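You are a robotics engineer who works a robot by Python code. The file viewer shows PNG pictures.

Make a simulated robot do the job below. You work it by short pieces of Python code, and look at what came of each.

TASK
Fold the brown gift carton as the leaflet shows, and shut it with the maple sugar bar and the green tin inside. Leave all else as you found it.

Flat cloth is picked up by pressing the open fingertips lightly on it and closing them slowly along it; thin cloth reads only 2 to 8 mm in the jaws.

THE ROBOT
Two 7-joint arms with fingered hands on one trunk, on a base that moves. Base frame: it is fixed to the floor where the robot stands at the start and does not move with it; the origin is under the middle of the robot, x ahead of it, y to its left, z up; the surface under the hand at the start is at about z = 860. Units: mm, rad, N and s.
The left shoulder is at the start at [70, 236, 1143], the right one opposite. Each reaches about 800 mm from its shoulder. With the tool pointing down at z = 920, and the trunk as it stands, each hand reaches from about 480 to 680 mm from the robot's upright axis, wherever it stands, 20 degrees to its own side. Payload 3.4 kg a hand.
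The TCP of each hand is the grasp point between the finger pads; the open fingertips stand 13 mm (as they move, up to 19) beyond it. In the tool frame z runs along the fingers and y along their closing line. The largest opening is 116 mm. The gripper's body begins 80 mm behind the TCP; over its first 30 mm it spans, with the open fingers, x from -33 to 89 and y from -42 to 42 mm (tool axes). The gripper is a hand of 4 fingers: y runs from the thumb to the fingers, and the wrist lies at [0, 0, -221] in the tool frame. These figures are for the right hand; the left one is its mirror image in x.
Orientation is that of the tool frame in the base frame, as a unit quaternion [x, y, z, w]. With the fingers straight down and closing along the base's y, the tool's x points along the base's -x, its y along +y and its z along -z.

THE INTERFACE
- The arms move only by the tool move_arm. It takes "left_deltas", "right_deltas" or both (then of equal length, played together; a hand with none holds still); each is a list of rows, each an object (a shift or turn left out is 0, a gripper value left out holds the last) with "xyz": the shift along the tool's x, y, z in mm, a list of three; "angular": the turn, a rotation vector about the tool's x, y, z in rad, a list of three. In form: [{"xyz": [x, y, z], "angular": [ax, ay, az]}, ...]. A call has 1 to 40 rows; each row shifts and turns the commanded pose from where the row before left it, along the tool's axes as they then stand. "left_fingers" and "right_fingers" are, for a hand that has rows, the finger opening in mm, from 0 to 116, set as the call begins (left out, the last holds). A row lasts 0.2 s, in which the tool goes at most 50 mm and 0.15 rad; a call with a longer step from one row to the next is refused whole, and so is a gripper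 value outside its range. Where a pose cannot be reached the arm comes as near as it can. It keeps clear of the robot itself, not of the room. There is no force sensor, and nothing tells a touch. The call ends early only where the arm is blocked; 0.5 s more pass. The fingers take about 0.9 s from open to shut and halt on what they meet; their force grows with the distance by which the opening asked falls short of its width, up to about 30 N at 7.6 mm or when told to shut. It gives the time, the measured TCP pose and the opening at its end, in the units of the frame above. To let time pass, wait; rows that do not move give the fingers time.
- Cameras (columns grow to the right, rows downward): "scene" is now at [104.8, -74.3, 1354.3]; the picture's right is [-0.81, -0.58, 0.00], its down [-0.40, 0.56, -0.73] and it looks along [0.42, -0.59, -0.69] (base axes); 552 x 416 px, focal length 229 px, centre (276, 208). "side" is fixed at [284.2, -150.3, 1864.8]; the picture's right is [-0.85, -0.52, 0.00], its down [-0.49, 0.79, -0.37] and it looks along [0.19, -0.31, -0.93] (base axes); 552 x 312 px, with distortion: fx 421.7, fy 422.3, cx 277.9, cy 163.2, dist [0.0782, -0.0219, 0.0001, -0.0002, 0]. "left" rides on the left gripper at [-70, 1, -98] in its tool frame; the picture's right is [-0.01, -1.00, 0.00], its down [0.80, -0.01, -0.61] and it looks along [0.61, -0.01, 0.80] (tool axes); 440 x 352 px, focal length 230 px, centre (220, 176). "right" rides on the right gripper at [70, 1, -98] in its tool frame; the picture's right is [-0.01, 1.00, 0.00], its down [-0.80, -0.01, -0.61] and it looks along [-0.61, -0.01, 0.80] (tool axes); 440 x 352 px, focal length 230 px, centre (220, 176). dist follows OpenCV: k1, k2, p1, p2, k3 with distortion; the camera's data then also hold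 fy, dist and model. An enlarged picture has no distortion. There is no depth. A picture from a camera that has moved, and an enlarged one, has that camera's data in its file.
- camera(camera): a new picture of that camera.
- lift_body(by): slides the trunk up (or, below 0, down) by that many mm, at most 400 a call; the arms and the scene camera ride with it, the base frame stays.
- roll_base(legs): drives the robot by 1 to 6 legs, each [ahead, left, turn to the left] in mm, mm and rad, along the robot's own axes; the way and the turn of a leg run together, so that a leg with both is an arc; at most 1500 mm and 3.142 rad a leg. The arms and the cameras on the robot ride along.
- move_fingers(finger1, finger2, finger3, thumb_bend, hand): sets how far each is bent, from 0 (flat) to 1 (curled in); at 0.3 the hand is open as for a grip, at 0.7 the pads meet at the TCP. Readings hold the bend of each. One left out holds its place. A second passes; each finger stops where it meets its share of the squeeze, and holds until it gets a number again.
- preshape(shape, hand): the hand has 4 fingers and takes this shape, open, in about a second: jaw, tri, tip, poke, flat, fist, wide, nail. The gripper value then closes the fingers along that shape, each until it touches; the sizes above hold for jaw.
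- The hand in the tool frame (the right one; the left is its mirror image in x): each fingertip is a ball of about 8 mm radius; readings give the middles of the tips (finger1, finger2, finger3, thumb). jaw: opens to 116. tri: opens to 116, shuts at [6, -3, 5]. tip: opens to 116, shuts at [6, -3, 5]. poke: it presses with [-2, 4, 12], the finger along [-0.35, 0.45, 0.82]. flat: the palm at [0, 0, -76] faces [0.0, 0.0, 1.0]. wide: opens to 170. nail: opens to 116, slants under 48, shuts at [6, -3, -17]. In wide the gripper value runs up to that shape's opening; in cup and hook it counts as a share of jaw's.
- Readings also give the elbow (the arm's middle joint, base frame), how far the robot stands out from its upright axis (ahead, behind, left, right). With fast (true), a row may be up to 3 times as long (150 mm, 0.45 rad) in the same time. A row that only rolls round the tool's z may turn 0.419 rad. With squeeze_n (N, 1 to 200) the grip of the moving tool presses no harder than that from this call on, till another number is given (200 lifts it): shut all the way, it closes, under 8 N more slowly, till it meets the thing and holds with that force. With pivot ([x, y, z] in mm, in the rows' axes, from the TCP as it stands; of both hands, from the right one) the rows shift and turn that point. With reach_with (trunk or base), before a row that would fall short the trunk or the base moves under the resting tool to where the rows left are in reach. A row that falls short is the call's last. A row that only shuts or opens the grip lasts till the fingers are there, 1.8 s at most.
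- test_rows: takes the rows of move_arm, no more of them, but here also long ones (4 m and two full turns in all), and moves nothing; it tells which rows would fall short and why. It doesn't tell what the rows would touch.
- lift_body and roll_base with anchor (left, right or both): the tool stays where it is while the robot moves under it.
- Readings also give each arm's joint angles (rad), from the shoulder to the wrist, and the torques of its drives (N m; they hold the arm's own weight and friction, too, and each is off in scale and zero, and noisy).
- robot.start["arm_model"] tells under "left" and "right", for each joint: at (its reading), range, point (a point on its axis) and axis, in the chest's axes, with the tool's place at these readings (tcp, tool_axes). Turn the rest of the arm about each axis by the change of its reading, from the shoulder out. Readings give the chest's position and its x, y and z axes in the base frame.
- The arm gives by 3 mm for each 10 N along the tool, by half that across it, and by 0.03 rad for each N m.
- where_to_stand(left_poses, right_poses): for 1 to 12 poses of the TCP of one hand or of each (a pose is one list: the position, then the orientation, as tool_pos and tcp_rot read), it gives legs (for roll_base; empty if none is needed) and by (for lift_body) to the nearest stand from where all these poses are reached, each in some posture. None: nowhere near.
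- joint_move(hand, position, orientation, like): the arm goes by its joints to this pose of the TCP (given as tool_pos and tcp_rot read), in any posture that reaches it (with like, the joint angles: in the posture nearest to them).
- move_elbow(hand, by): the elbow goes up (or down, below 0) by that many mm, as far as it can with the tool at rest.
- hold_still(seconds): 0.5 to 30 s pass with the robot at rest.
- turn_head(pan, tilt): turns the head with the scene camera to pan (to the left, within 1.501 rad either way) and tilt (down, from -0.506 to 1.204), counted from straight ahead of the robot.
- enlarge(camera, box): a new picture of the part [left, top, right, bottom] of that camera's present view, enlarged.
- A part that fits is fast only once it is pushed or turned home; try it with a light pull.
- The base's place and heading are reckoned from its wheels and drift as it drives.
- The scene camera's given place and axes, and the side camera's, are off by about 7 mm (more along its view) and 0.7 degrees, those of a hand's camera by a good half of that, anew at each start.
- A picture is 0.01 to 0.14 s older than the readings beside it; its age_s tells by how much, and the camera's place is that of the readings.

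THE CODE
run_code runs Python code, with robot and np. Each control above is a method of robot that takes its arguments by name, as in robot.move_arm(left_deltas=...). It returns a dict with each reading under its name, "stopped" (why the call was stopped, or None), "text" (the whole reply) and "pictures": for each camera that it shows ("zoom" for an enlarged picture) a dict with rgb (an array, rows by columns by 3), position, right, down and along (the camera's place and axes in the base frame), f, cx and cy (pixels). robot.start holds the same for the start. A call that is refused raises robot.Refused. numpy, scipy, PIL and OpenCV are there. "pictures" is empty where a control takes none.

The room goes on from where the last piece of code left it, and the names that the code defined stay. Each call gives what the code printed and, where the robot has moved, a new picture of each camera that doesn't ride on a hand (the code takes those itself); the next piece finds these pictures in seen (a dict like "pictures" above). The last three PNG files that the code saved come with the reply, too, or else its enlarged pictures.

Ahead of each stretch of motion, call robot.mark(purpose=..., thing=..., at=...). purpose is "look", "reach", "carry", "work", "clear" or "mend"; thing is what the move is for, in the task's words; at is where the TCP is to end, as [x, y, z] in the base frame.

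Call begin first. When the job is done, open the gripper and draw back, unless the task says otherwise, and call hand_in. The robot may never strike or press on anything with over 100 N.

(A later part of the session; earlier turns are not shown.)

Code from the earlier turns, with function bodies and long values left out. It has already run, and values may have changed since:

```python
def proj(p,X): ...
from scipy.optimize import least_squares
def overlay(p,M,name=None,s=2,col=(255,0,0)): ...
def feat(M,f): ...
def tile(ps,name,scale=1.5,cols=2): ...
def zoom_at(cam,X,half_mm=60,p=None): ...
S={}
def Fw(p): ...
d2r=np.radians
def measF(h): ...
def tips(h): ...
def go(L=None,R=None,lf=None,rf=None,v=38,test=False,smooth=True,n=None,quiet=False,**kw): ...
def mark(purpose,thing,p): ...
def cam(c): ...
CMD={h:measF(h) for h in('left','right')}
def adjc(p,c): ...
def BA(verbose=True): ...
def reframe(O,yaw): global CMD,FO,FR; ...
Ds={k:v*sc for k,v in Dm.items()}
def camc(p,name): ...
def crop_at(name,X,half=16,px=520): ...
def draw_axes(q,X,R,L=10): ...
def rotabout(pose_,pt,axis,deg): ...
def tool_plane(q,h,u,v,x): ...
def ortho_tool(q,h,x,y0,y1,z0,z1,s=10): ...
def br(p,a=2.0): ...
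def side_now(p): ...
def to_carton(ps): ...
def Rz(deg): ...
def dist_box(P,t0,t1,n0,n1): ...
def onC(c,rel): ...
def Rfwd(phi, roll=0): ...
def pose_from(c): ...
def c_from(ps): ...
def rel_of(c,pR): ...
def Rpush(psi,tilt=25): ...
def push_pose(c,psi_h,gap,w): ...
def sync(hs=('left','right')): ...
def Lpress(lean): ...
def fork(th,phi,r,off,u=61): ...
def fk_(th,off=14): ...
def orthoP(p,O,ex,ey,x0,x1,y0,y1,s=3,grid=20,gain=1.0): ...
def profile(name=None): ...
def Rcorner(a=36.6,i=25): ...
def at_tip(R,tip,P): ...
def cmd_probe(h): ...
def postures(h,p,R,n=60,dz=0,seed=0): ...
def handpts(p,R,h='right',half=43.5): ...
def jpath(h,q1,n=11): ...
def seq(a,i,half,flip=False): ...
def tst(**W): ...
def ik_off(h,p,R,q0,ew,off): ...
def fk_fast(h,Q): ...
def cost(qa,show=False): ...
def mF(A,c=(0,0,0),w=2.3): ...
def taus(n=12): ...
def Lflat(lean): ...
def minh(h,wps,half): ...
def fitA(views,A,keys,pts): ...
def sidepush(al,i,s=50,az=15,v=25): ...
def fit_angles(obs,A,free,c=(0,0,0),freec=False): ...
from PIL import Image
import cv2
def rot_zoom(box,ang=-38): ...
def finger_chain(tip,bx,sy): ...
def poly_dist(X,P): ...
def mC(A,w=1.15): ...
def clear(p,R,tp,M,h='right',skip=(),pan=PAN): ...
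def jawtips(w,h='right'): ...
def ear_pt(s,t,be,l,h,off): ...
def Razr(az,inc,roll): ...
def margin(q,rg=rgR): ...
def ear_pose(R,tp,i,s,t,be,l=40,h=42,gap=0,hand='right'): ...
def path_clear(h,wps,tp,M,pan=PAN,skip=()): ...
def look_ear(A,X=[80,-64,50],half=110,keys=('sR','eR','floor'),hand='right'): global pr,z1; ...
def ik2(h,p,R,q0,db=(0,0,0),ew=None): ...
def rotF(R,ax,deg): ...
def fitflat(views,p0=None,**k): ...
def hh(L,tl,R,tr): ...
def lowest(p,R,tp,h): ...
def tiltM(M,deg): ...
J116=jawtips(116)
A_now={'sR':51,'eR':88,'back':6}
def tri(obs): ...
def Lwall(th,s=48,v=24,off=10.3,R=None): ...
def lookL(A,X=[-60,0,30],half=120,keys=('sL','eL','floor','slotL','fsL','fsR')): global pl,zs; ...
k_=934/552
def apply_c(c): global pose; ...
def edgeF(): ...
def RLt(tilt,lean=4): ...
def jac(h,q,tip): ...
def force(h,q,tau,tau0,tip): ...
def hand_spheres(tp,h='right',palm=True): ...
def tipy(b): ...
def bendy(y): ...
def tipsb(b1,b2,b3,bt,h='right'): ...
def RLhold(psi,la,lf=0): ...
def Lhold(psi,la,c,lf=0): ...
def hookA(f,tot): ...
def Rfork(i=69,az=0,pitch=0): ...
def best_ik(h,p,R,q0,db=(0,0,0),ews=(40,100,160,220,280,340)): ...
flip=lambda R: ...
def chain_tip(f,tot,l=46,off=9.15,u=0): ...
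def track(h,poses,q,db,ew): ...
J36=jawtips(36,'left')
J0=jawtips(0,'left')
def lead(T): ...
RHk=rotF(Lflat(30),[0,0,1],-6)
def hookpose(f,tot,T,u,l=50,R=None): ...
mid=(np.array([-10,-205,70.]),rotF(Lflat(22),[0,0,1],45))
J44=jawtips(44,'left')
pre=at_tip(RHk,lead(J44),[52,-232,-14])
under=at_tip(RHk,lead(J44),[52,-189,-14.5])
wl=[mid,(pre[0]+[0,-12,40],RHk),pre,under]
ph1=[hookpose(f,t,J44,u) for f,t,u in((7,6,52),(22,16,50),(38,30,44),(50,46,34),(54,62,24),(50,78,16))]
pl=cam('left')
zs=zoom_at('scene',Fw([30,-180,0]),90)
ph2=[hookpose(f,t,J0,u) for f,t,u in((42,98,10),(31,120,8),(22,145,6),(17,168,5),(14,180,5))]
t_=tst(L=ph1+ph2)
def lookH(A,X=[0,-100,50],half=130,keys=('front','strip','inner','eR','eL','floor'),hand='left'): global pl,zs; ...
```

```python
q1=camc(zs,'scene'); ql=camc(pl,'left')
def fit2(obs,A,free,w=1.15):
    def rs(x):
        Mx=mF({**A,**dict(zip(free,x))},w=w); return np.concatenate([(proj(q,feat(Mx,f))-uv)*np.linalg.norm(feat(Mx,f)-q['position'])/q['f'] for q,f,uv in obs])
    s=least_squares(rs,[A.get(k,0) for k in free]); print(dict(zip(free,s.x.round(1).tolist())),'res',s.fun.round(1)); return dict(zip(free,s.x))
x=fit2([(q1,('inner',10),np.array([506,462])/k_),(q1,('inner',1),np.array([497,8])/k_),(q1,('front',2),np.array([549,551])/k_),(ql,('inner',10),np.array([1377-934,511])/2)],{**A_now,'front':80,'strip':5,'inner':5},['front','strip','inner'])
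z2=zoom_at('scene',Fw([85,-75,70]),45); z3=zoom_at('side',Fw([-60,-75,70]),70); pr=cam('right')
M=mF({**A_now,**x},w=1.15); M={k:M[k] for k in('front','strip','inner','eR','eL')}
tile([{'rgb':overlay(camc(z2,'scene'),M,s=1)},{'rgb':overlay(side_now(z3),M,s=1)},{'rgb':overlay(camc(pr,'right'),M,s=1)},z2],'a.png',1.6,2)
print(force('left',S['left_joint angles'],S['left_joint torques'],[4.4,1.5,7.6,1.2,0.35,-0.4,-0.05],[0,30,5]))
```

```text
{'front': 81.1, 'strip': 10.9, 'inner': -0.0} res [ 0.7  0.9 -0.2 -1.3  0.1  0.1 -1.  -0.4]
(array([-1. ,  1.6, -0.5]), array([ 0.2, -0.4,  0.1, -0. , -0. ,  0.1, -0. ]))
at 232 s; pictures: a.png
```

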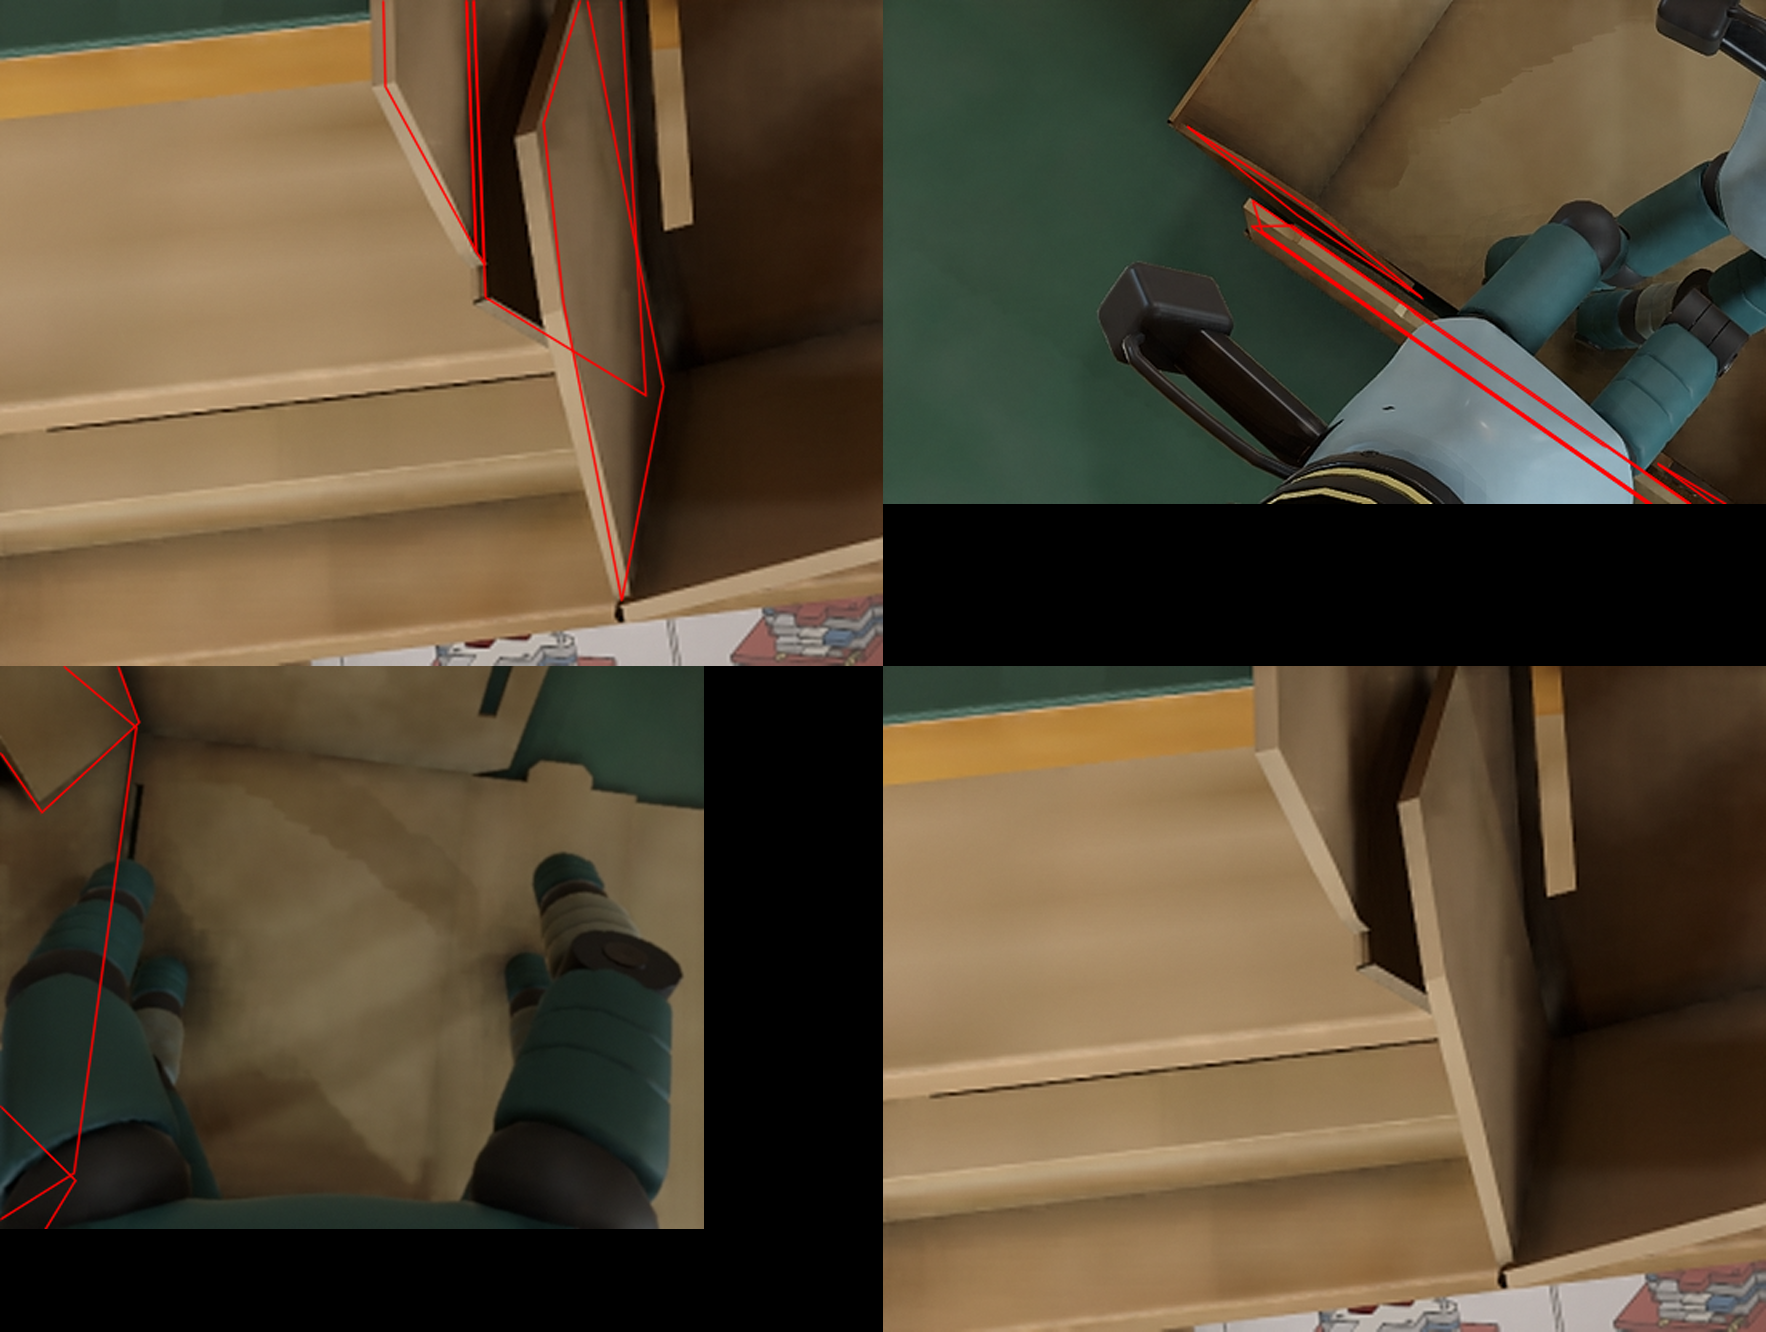

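```python
def Rl(lean,yaw=0): return rotF(Lflat(lean),[0,0,1],yaw)
def pinpose(f,t,lean,u=2,l=50): return at_tip(Rl(lean),[0,0,4],chain_tip(f,t,l=l,off=0,u=u))
a=hookpose(80,12,J44,6,l=51,R=Rl(10)); b=pinpose(80,12,10,u=6,l=51)
cs=[(78,25,5),(70,40,0),(55,62,-5),(42,84,-10),(32,102,-14)]
c=[pinpose(f,t,le,u=uu,l=51) for (f,t,le),uu in zip(cs,(6,6,6,6,6))]
J2L=jawtips(2,'left')
print(hh(a,J44,measF('right'),J116),clear(*a,J44,mC({**A_now,**hookA(80,12)}),'left',pan=['inner']))
for (f,t,le),p in zip(cs,c): print(f,t,p[0].round(0),hh(p,J2L,measF('right'),J116),clear(*p,J2L,mC({**A_now,**hookA(f,t)}),'left',pan=['eR','eL']))
print(tst(L=[a,b]+c))
J26=jawtips(26,'left')
for f,t,le in((32,102,-14),(26,120,0),(22,145,20),(20,168,38),(18,180,45)):
    p=hookpose(f,t,J26,6,l=49,R=Rl(le)); print(f,t,p[0].round(0),hh(p,J26,measF('right'),J116),clear(*p,J26,mC({**A_now,**hookA(f,t)}),'left',pan=['eR','eL','inner','strip'],skip=('1d0.0','2d0.0','1d0.1','2d0.1')))
```

```text
(18.8, '3d0.0', 'palm') {'inner': (0.4, '1d0.0')}
78 25 [  6. -69. 124.] (37.4, '3d1.0', 'palm') {'eR': (53.3, '3d0.0'), 'eL': (59.5, 'Td0.0')}
70 40 [  6. -72. 120.] (33.6, '3d1.0', 'palm') {'eR': (50.0, '3d0.0'), 'eL': (56.5, 'Td0.0')}
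55 62 [  6. -81. 110.] (32.6, '3d1.0', 'palm') {'eR': (43.5, '3d0.0'), 'eL': (50.5, 'Td0.0')}
42 84 [  6. -85.  96.] (28.0, '3d1.0', 'palm') {'eR': (35.4, '3d0.0'), 'eL': (43.0, 'Td0.0')}
32 102 [  6. -86.  82.] (21.1, '3d1.0', 'Tp0.3') {'eR': (27.4, '3d0.0'), 'eL': (35.5, 'Td0.0')}
every row is in reach
32 102 [  6. -74.  83.] (5.3, '3d1.0', 'Tp0.7') {'eR': (25.2, '3d0.0'), 'eL': (33.3, 'Td0.0'), 'inner': (11.5, '1d0.3'), 'strip': (49.2, '1d0.3')}
26 120 [  6. -69.  76.] (6.1, 'Td0.0', 'Td0.7') {'eR': (26.4, '3d0.0'), 'eL': (34.0, 'Td0.0'), 'inner': (12.9, '1d0.3'), 'strip': (44.5, '1d0.3')}
22 145 [  6. -63.  63.] (-1.5, 'Td0.0', 'Td0.7') {'eR': (26.0, '2d0.3'), 'eL': (33.1, '1d0.3'), 'inner': (9.9, '1d0.3'), 'strip': (33.8, '1d0.6')}
20 168 [  6. -63.  48.] (-4.0, 'Td0.0', 'Td0.6') {'eR': (20.6, '2d0.3'), 'eL': (26.9, '1d0.3'), 'inner': (2.3, '1d0.3'), 'strip': (8.6, '1d1.0')}
18 180 [  6. -66.  39.] (-2.8, 'Td0.0', 'Td0.4') {'eR': (16.7, '3d0.0'), 'eL': (24.4, 'Td0.0'), 'inner': (-5.3, '1d1.0'), 'strip': (-4.3, '1d1.0')}
at 232 s; pictures: scene, side
```

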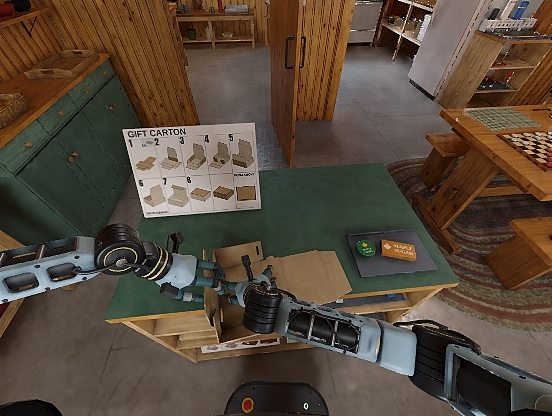

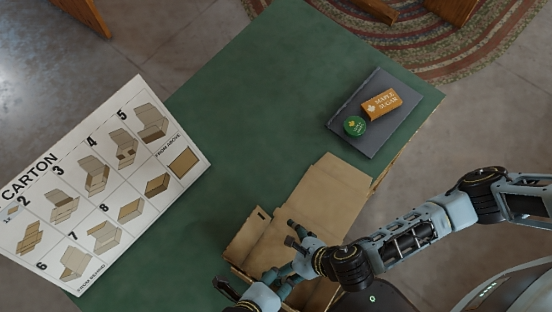

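```python
mark('work','front wall of the carton',b[0])
go(L=[a],v=20,quiet=True); go(L=[b],n=3,lf=0,squeeze_n=14); print(S['left_fingertips'])
mark('work','front wall of the carton',c[2][0])
go(L=c[:3],v=10); print(S['left_fingertips'])
lookH(hookA(55,62))
```

```text
t 235.5 3 rows
left pos [  7.6 -75.9 125.8] err [1.6 1.9 0.1] rot [0.1  0.11 0.06] w 6.3 bend [0.6, 0.61, 0.74, 0.7] elbow [  84. -400.  414.]
   tips [[-11.0, -97.5, 118.8], [25.7, -97.1, 118.2], [25.6, -74.2, 125.0], [-11.7, -78.2, 123.0]]
   q [1.286, 1.157, -1.682, 2.281, -1.876, 1.196, -0.18] tau [5.7, 0.29, 8.83, 0.37, 0.16, -0.36, 0.09]
[[-18.6, 22.5, 3.2], [18.1, 22.3, 3.7], [18.0, -1.5, 1.1], [-19.3, 2.8, 2.4]]
t 237.6 7 rows
left pos [  5.6 -79.9 113.1] err [-0.4  1.3  3.5] rot [-0.16  0.11 -0.17] w 1.6 bend [0.63, 0.63, 0.76, 0.7] elbow [  42. -354.  407.]
   tips [[-13.3, -98.9, 112.1], [24.8, -98.6, 112.0], [25.1, -83.5, 113.7], [-14.0, -84.8, 113.0]]
   q [1.354, 0.927, -1.761, 2.185, -1.897, 1.449, -0.033] tau [4.62, -0.82, 6.54, 0.18, 0.25, -1.02, 0.08]
[[-18.8, 18.9, 2.8], [19.3, 18.5, 2.8], [19.6, 3.6, -0.3], [-19.5, 5.0, 0.6]]
at 238 s; pictures: scene, side, a.png
```

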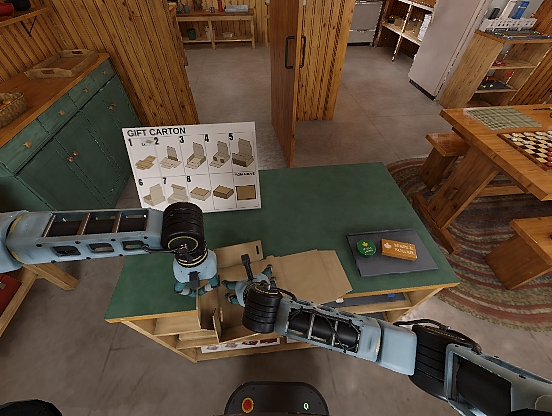

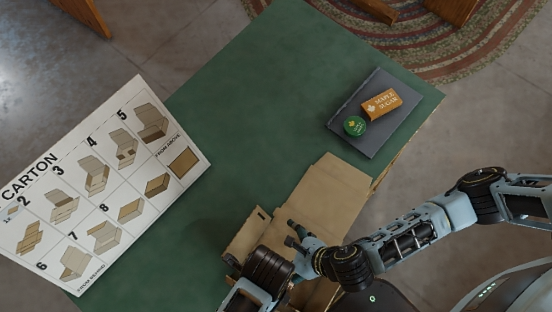

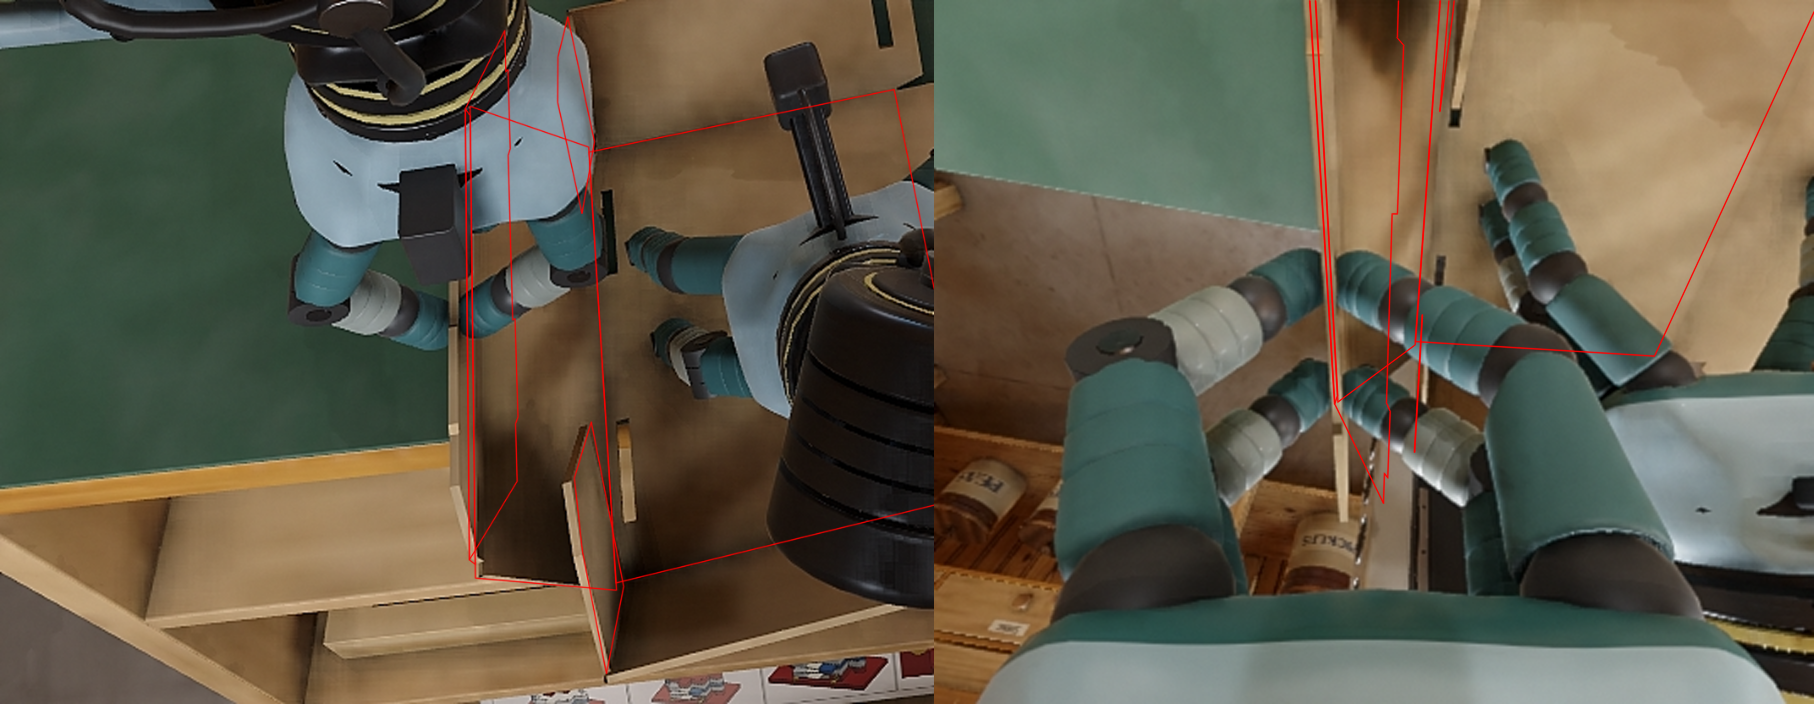

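```python
q1=camc(zs,'scene'); ql=camc(pl,'left')
x=fit2([(q1,('inner',10),np.array([455,485])/k_),(q1,('front',2),np.array([480,573])/k_),(ql,('inner',10),np.array([1343-934,519])/2)],{**A_now,'front':58,'strip':20,'inner':20},['front','strip','inner'])
pinT=np.array(S['left_fingertips']).mean(0)*[0,1,1]; Pp=measF('left')[0]+measF('left')[1]@pinT; Mx=mC({**A_now,**x}); print(pinT,Pp,np.linalg.norm((Pp-Mx['inner'][0])[1:]))
print(force('left',S['left_joint angles'],S['left_joint torques'],[6.3,0,9.0,0.3,0.15,-0.35,0.05],pinT))
```

```text
{'front': 57.8, 'strip': 40.1, 'inner': 0.0} res [ 1.4  0.3  0.8  0.7 -1.5 -0.4]
[ 0.    11.5    1.475] [  5.522 -91.44  112.689] 51.632320338256065
(array([ 0.5,  1.9, -8.1]), array([-0.6,  0.2,  0.8, -0.1,  0. ,  0. , -0. ]))
at 238 s; pictures: none, as the robot has not moved
```

```python
def pinpose(f,t,lean,u=6,l=51.6): return at_tip(Rl(lean),pinT,chain_tip(f,t,l=l,off=0,u=u))
cs=[(51,60,-7),(41,83,-11),(32,102,-15)]
c=[pinpose(f,t,le) for (f,t,le) in cs]
TLn=np.array(S['left_fingertips'])
for (f,t,le),p in zip(cs,c): print(f,t,p[0].round(0),hh(p,TLn,measF('right'),J116))
t_=tst(L=c); print(t_)
mark('work','front wall of the carton',c[-1][0]); go(L=c,v=12); print(S['left_fingertips'])
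print(force('left',S['left_joint angles'],S['left_joint torques'],[6.3,0,9.0,0.3,0.15,-0.35,0.05],pinT))
lookH(hookA(32,102)); z2=zoom_at('scene',Fw([85,-118,45]),30); z3=zoom_at('side',Fw([-80,-105,55]),50); tile([z2,z3],'b.png',1.6,2)
```

```text
51 60 [  6. -79. 106.] (32.3, '3d1.0', 'palm')
41 83 [  6. -76.  92.] (23.7, '3p0.2', 'palm')
32 102 [  6. -75.  77.] (14.5, '3d1.0', 'Tp0.5')
every row is in reach
t 239.4 6 rows
left pos [  5.2 -74.9  79.5] err [-0.8  0.5  2.5] rot [-0.17 -0.01 -0.07] w 1.3 bend [0.63, 0.63, 0.76, 0.7] elbow [  19. -305.  388.]
   tips [[-13.6, -93.8, 81.8], [24.5, -93.5, 81.7], [24.7, -77.8, 79.2], [-14.1, -79.4, 78.1]]
   q [1.309, 0.728, -1.822, 2.026, -1.937, 1.552, 0.038] tau [6.59, -0.81, 8.34, 0.03, 0.08, -0.93, 0.1]
[[-18.8, 18.9, 2.8], [19.3, 18.5, 2.8], [19.5, 2.7, 1.1], [-19.3, 4.0, 2.6]]
(array([-0.4,  1.8, -2.6]), array([-0.7,  0.3,  0.7,  0.2, -0.1,  0. , -0.1]))
at 239 s; pictures: scene, side, a.png, b.png
```

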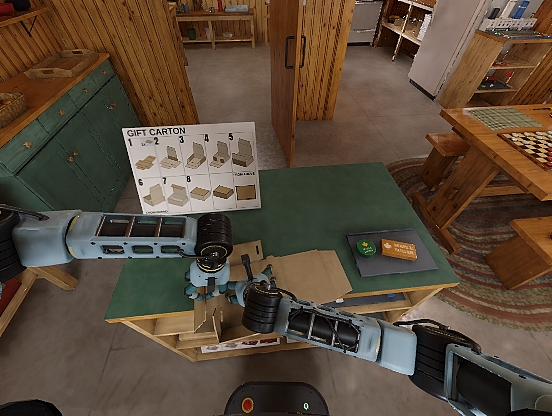

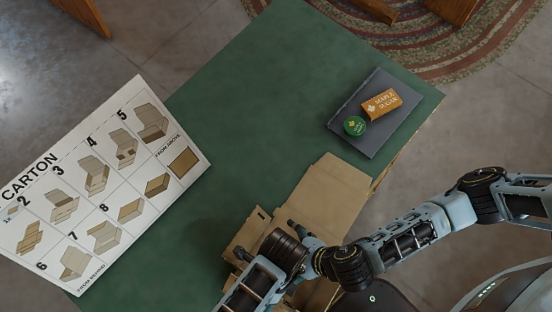

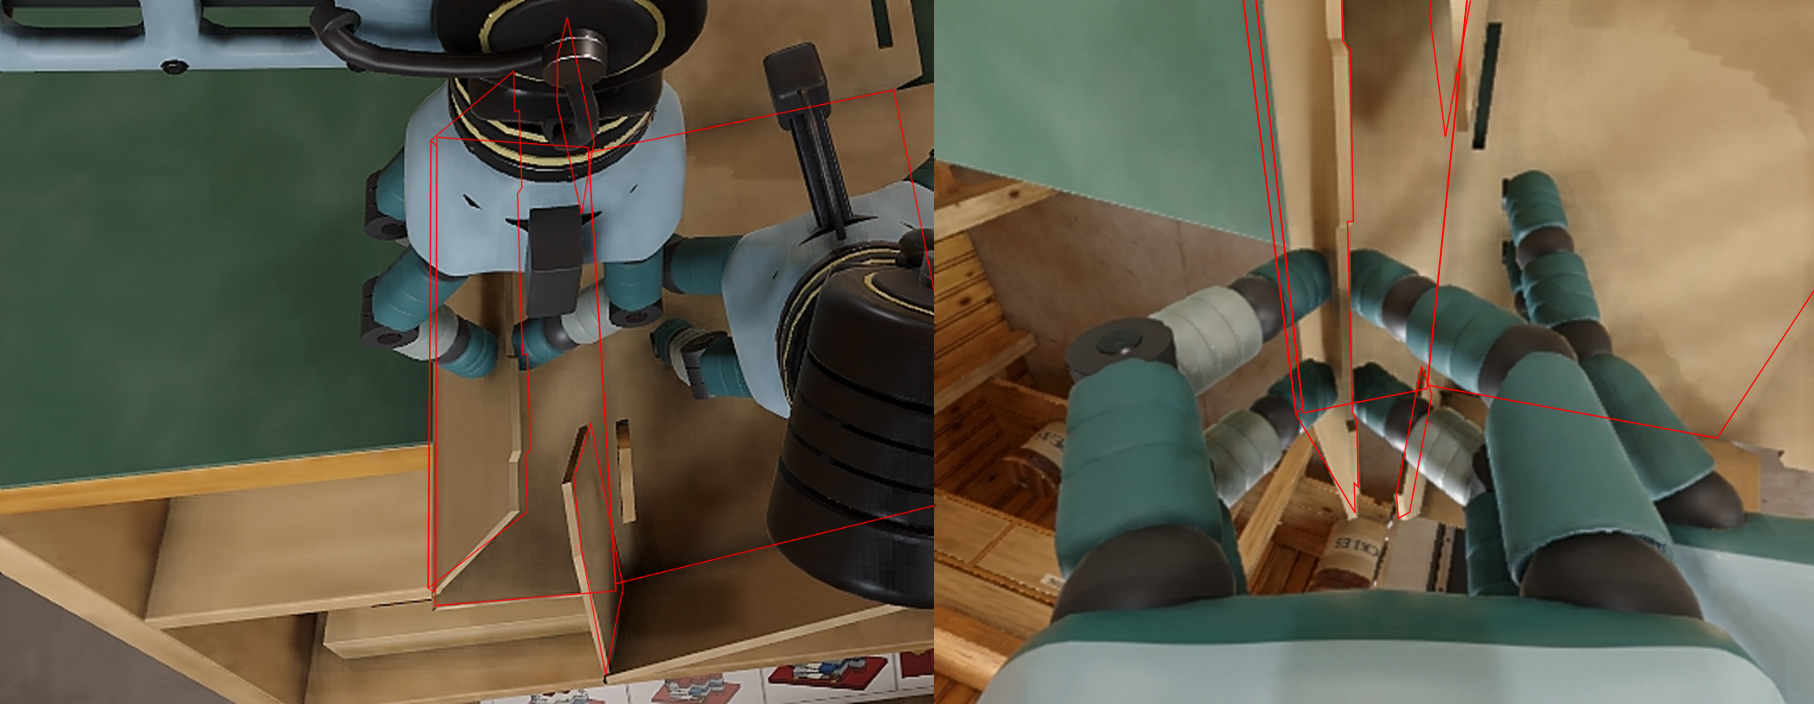

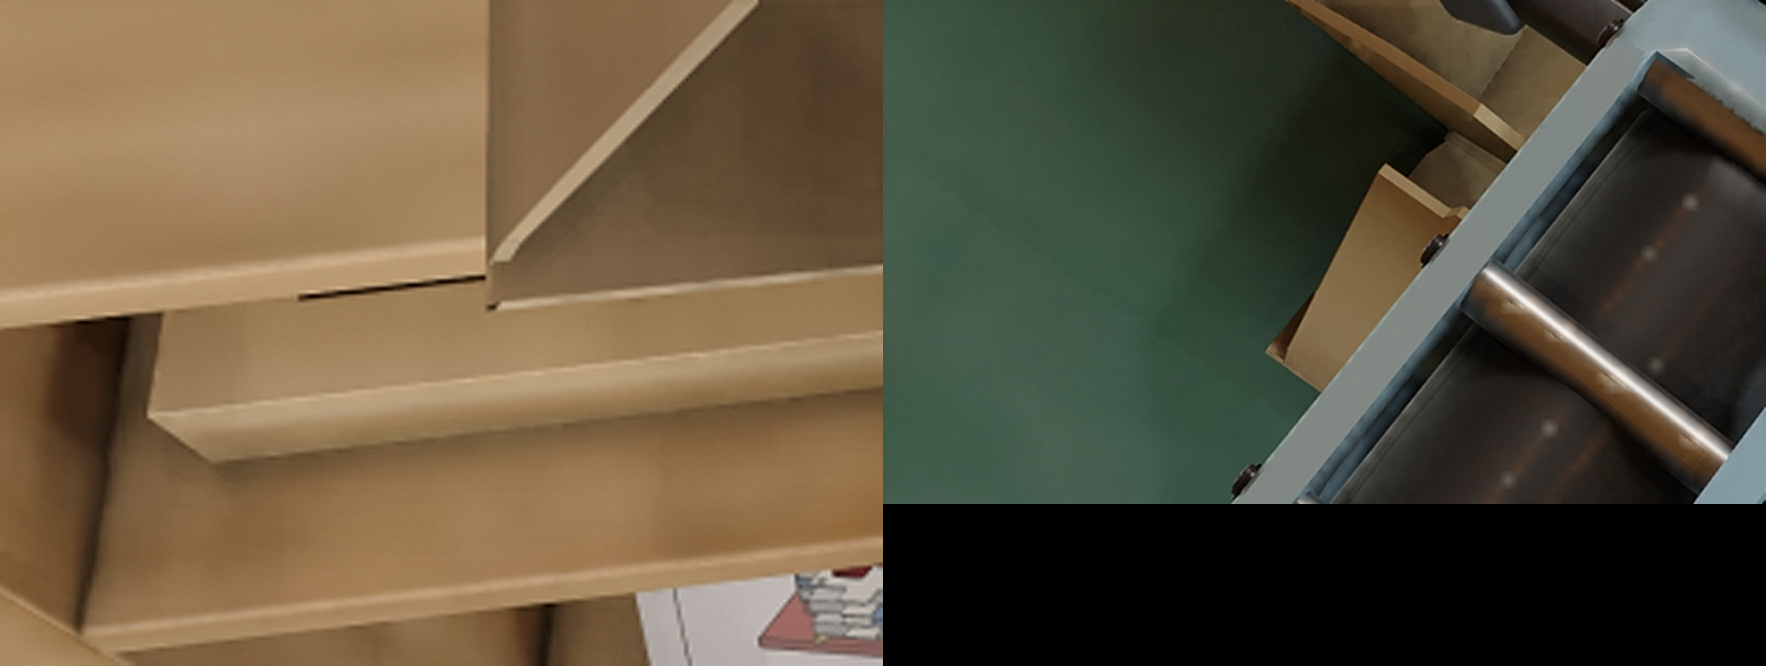

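```python
def hookA(f,tot,s=None):
    s=min(tot-8,110) if s is None else s; return {'front':f,'strip':s,'inner':tot-s}
def chain_tip(f,tot,l=46,off=9.15,u=0,s=None):
    s=hookA(f,tot,s)['strip']; f,t1,t2=d2r(f),d2r(f+s),d2r(f+tot)
    return np.array([u,-66.9-64.6*np.cos(f)-6.1*np.cos(t1)-l*np.cos(t2)-off*np.sin(t2),1.15+64.6*np.sin(f)+6.1*np.sin(t1)+l*np.sin(t2)-off*np.cos(t2)])
q1=camc(zs,'scene'); ql=camc(pl,'left'); q2=camc(z2,'scene')
x=fit2([(q1,('inner',10),np.array([514,512])/k_),(q2,('front',2),np.array([493,306])/1.6),(q2,('strip',2),np.array([514,245])/1.6),(q2,('strip',3),np.array([499,261])/1.6),(ql,('inner',10),np.array([1353-934,516])/2)],{**A_now,**hookA(32,100)},['front','strip','inner'])
Mx=mC({**A_now,**x}); tl=tips('left')[:2].mean(0); e=Mx['inner'][1]-Mx['inner'][0]; e[0]=0; e/=np.linalg.norm(e); print('lead',tl,(tl-Mx['inner'][0])@e)
J12=jawtips(12,'left'); f0=x['front']; t0=x['strip']+x['inner']
d=[hookpose(f0,t0+1,J12,6,l=50,R=Rl(-14)),hookpose(f0-2,t0+5,J12,6,l=50,R=Rl(2)),hookpose(f0-4,t0+12,J12,6,l=50,R=Rl(18))]
e_=[hookpose(f,t,J0,5,l=50,R=Rl(le)) for f,t,le in((25,128,24),(21,148,28),(18,167,30),(16,177,30))]
print([hh(p,J12,measF('right'),J116) for p in d],[hh(p,J0,measF('right'),J116) for p in e_],tst(L=d+e_)); print(d[0][0],CMD['left'][0])
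```

```text
{'front': 30.2, 'strip': 96.5, 'inner': 0.5} res [ 1.8 -0.1 -0.2 -0.4 -0.  -0.5 -1.  -0.1 -2.1 -0.2]
lead [  5.458 -93.645  81.716] 49.77953014308318
[(15.8, '3d1.0', 'Tp0.5'), (26.4, '3d1.0', 'palm'), (27.4, 'Td0.0', 'Td0.9')] [(21.4, 'Td0.0', 'Td0.6'), (11.9, 'Td0.0', 'Td0.3'), (6.8, 'Td0.1', 'Td0.1'), (5.8, 'Td0.3', 'Td0.1')] every row is in reach
[  6.    -81.179  85.295] [  6.    -75.393  77.004]
at 239 s; pictures: scene, side
```

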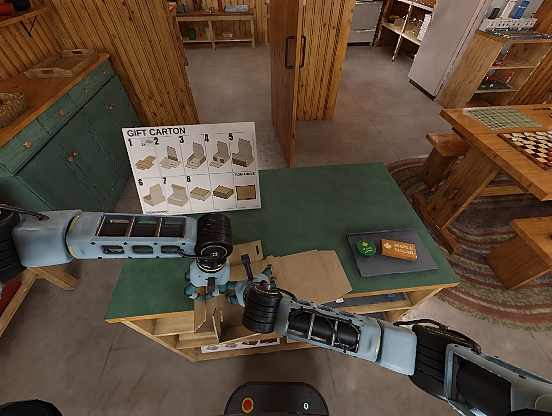

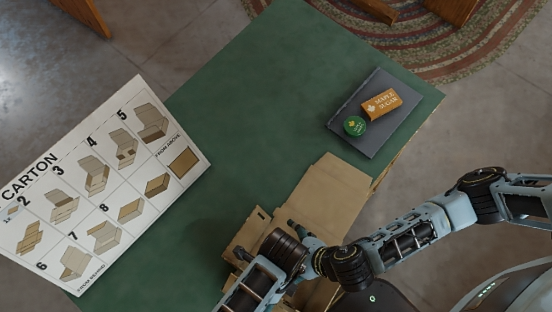

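```python
def hookpose(f,tot,T,u,l=50,R=None,off=7.2,s=None): return at_tip(RHk if R is None else R,lead(T),chain_tip(f,tot,l=l,u=u,off=off,s=s))
J14=jawtips(14,'left')
d=[hookpose(30,98,J14,6,R=Rl(-13),s=96),hookpose(28,103,J14,6,R=Rl(3),s=101),hookpose(26,113,J14,6,R=Rl(18),s=108)]
print(tst(L=d)); mark('work','front wall of the carton',d[-1][0])
go(L=[d[0]],n=2,lf=14,squeeze_n=200,quiet=True); print(S['left_fingertips'])
go(L=d[1:],v=20); print(S['left_fingertips'])
lookH(hookA(26,113,108))
```

```text
every row is in reach
[[-19.3, 30.1, 5.1], [19.2, 29.8, 4.1], [18.6, -10.3, 4.5], [-19.1, -12.4, 3.9]]
t 242.8 8 rows
left pos [  6.3 -75.6  85.8] err [ 0.3 -0.6  4.3] rot [-0.06  0.3  -0.03] w 17.3 bend [0.62, 0.63, 0.7, 0.67] elbow [  97. -412.  406.]
   tips [[-12.8, -93.9, 76.9], [25.1, -92.5, 76.5], [25.1, -65.9, 84.8], [-13.2, -65.0, 86.2]]
   q [1.196, 1.21, -1.747, 2.224, -1.93, 0.944, -0.279] tau [4.81, 0.46, 6.71, 1.2, 0.42, -0.98, 0.0]
[[-19.0, 20.2, 2.9], [18.9, 18.9, 3.6], [18.8, -9.0, 3.9], [-19.5, -10.2, 3.0]]
at 243 s; pictures: scene, side, a.png
```

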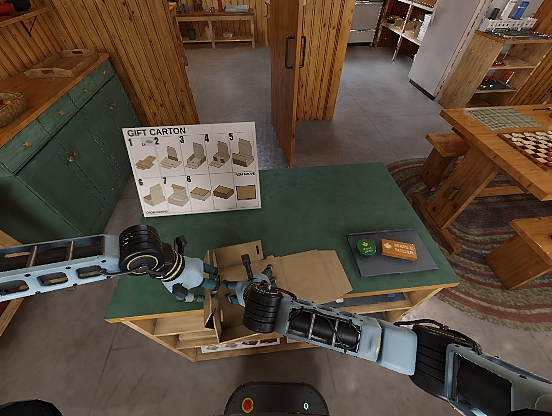

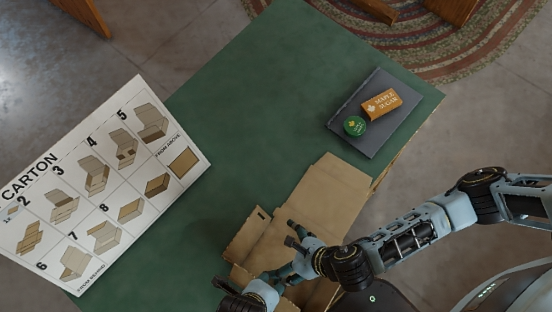

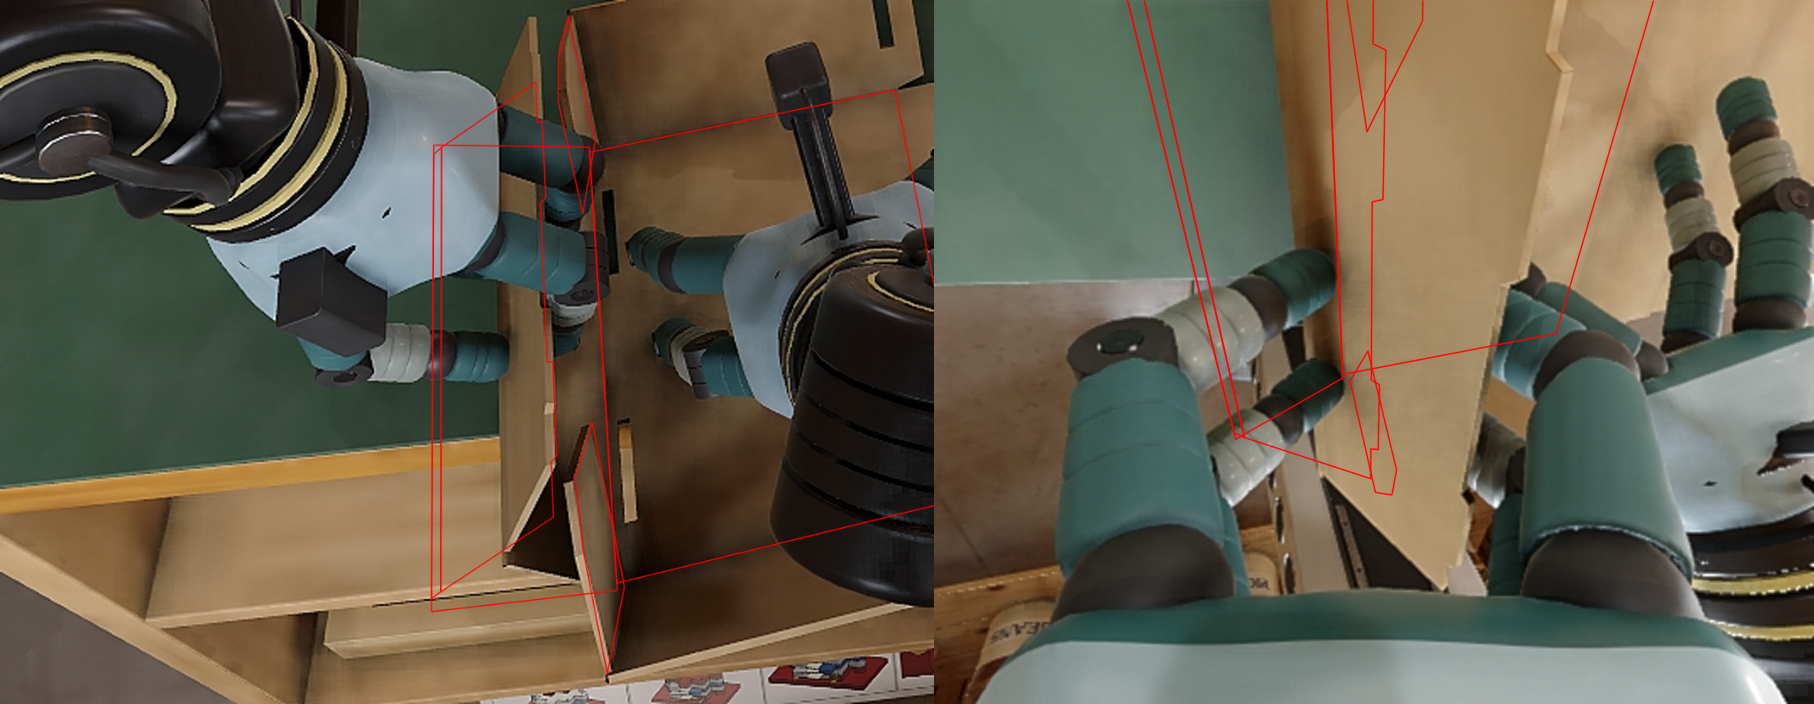

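```python
q1=camc(zs,'scene'); ql=camc(pl,'left')
x=fit2([(q1,('inner',10),np.array([552,465])/k_),(q1,('inner',1),np.array([533,18])/k_),(q1,('front',2),np.array([506,565])/k_),(ql,('inner',10),np.array([1444-934,588])/2)],{**A_now,**hookA(65,55,55)},['front','strip'])
gapT=np.array(S['left_fingertips']).mean(0)*[0,1,1]
wl=[at_tip(Rl(le),gapT,chain_tip(f,t,l=l,off=0,u=6,s=t)) for f,t,l,le in((58,52,32,10),(48,52,52,8),(43,52,74,20))]
print([w[0].round(0) for w in wl],tst(L=wl)); mark('mend','front wall of the carton',wl[-1][0]); go(L=wl,v=18)
lookH(hookA(43,52,52))
```

```text
{'front': 66.8, 'strip': 47.4} res [-0.1  0.1  0.1 -1.4  0.4 -0.1 -0.8 -0.9]
[array([  6., -84.,  96.]), array([  6., -96., 110.]), array([   6., -104.,  130.])] every row is in reach
t 245.3 9 rows
left pos [   6.9 -103.2  130.9] err [0.9 0.4 1.1] rot [ 0.06  0.01 -0.09] w 14.1 bend [0.65, 0.65, 0.65, 0.65] elbow [ 137. -439.  428.]
   tips [[-11.4, -115.8, 120.9], [26.0, -115.7, 122.0], [25.4, -88.9, 132.8], [-11.6, -87.8, 131.3]]
   q [1.255, 1.4, -1.677, 2.321, -1.758, 0.984, -0.429] tau [4.71, 1.9, 8.44, 0.63, 0.22, -0.41, -0.05]
at 245 s; pictures: scene, side, a.png
```

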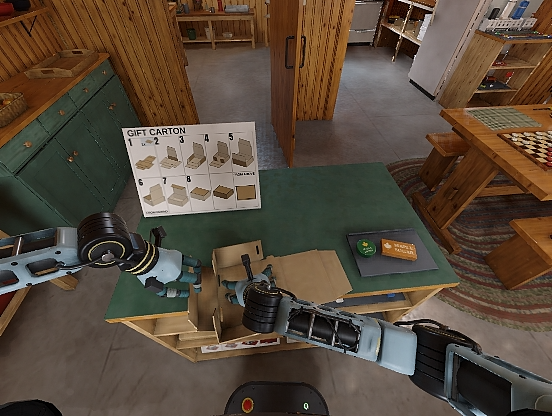

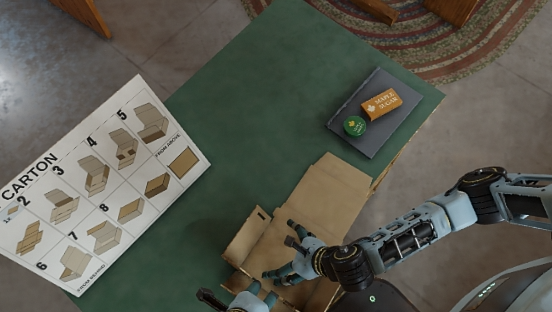

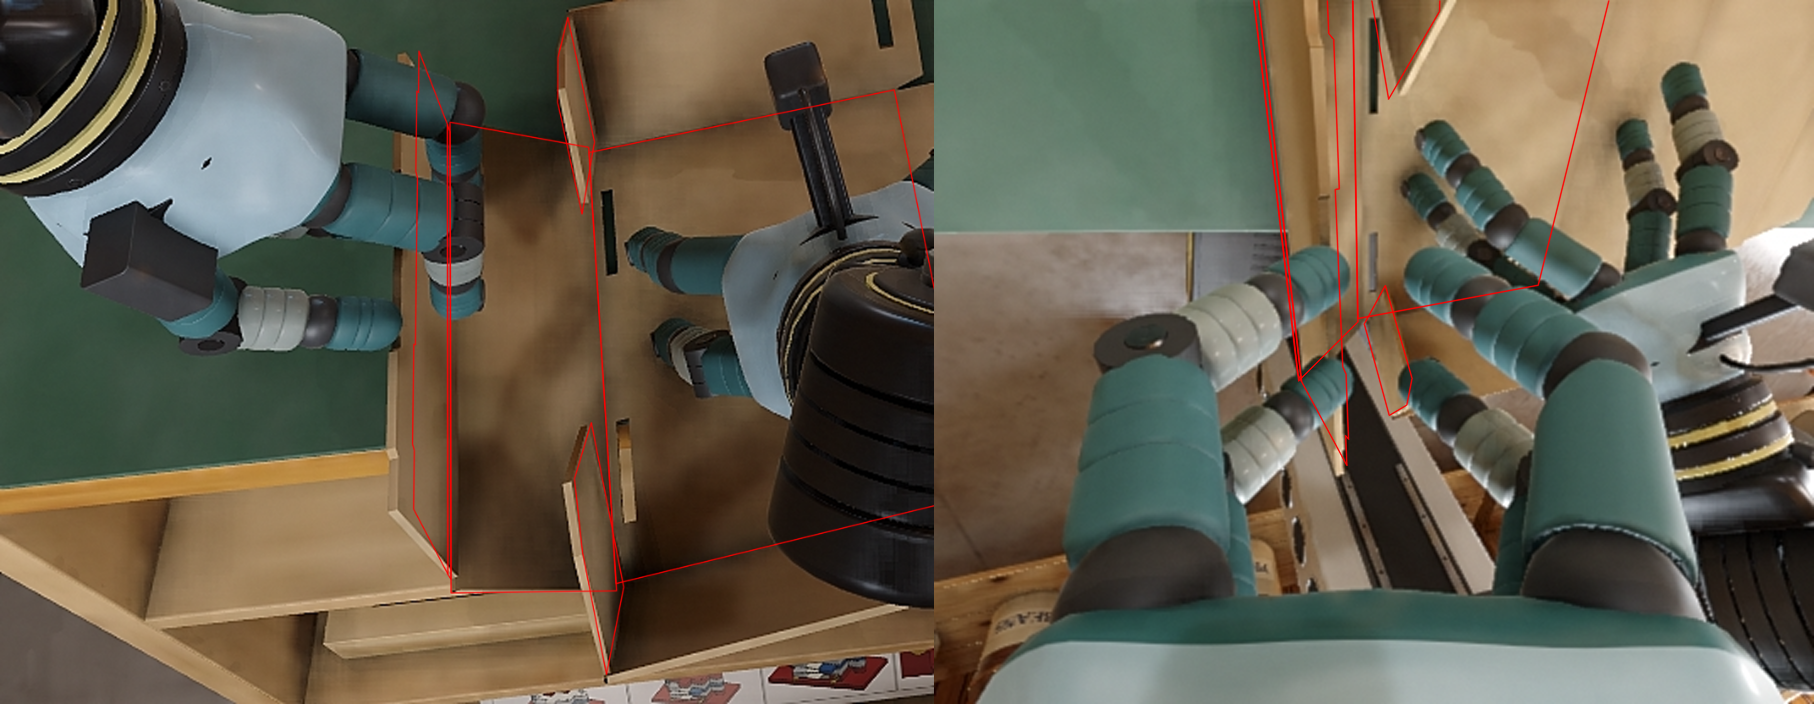

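```python
q1=camc(zs,'scene'); ql=camc(pl,'left')
x=fit2([(q1,('inner',10),np.array([395,511])/k_),(q1,('inner',1),np.array([403,56])/k_),(q1,('front',2),np.array([453,590])/k_),(ql,('inner',10),np.array([1341-934,472])/2)],{**A_now,**hookA(43,48,48)},['front','strip'])
GV=np.array([0,0,9.5])
def edgepose(f,t,le,u=6,back=0): 
    R=Rl(le); p,_=at_tip(R,GV,chain_tip(f,t,l=61.9,off=0,u=u,s=min(t,110))); return p-R[:,2]*back,R
f0,t0=x['front'],x['strip']; print(chain_tip(f0,t0,l=61.9,off=0,s=t0))
e0=edgepose(f0,t0,42,back=9); e0=(e0[0]+[0,0,3],e0[1]); e1=edgepose(f0,t0+1,42)
es=[edgepose(*a) for a in((43,62,41),(39,80,36),(33,98,27))]
es2=[edgepose(*a) for a in((28,114,18),(24,131,10))]
wl=[(CMD['left'][0]+[0,-6,6],Rl(30)),e0]
print(path_clear('left',wl,J0,mC({**A_now,**x,'inner':0}),pan=['inner'])); print([hh(p,J0,measF('right'),J116) for p in es+es2],tst(L=wl+[e1]+es+es2))
mark('mend','front wall of the carton',e0[0]); go(L=wl,lf=0,v=22,squeeze_n=20)
lookH({**x,'inner':0})
```

```text
{'front': 44.6, 'strip': 45.3} res [ 0.5  0.1  0.7 -1.9  0.3  0.4 -1.8 -0.2]
[   0.    -112.969  114.518]
[('inner', 1.1, '2d0.0'), ('inner', 2.6, '2d0.0'), ('inner', 4.5, '2d0.0'), ('inner', 7.7, '3d0.0')]
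[(68.1, 'Td0.0', 'Td1.0'), (52.0, 'Td0.0', 'Td1.0'), (37.0, 'Td0.0', 'Td1.0'), (24.1, 'Td0.0', 'Td0.7'), (11.2, 'Td0.1', 'Td0.7')] every row is in reach
t 247.0 6 rows
left pos [   7.  -125.8  131.2] err [ 1.  -0.5 -0. ] rot [ 0.09 -0.03  0.12] w 0.0 bend [0.71, 0.71, 0.72, 0.7] elbow [ 194. -463.  444.]
   tips [[-11.8, -126.8, 123.7], [25.5, -126.6, 125.3], [26.0, -120.2, 130.9], [-12.7, -119.8, 130.9]]
   q [1.148, 1.628, -1.735, 2.208, -1.145, 0.634, -1.206] tau [3.08, 2.21, 8.23, 0.33, 0.44, -0.19, -0.07]
at 247 s; pictures: scene, side, a.png
```

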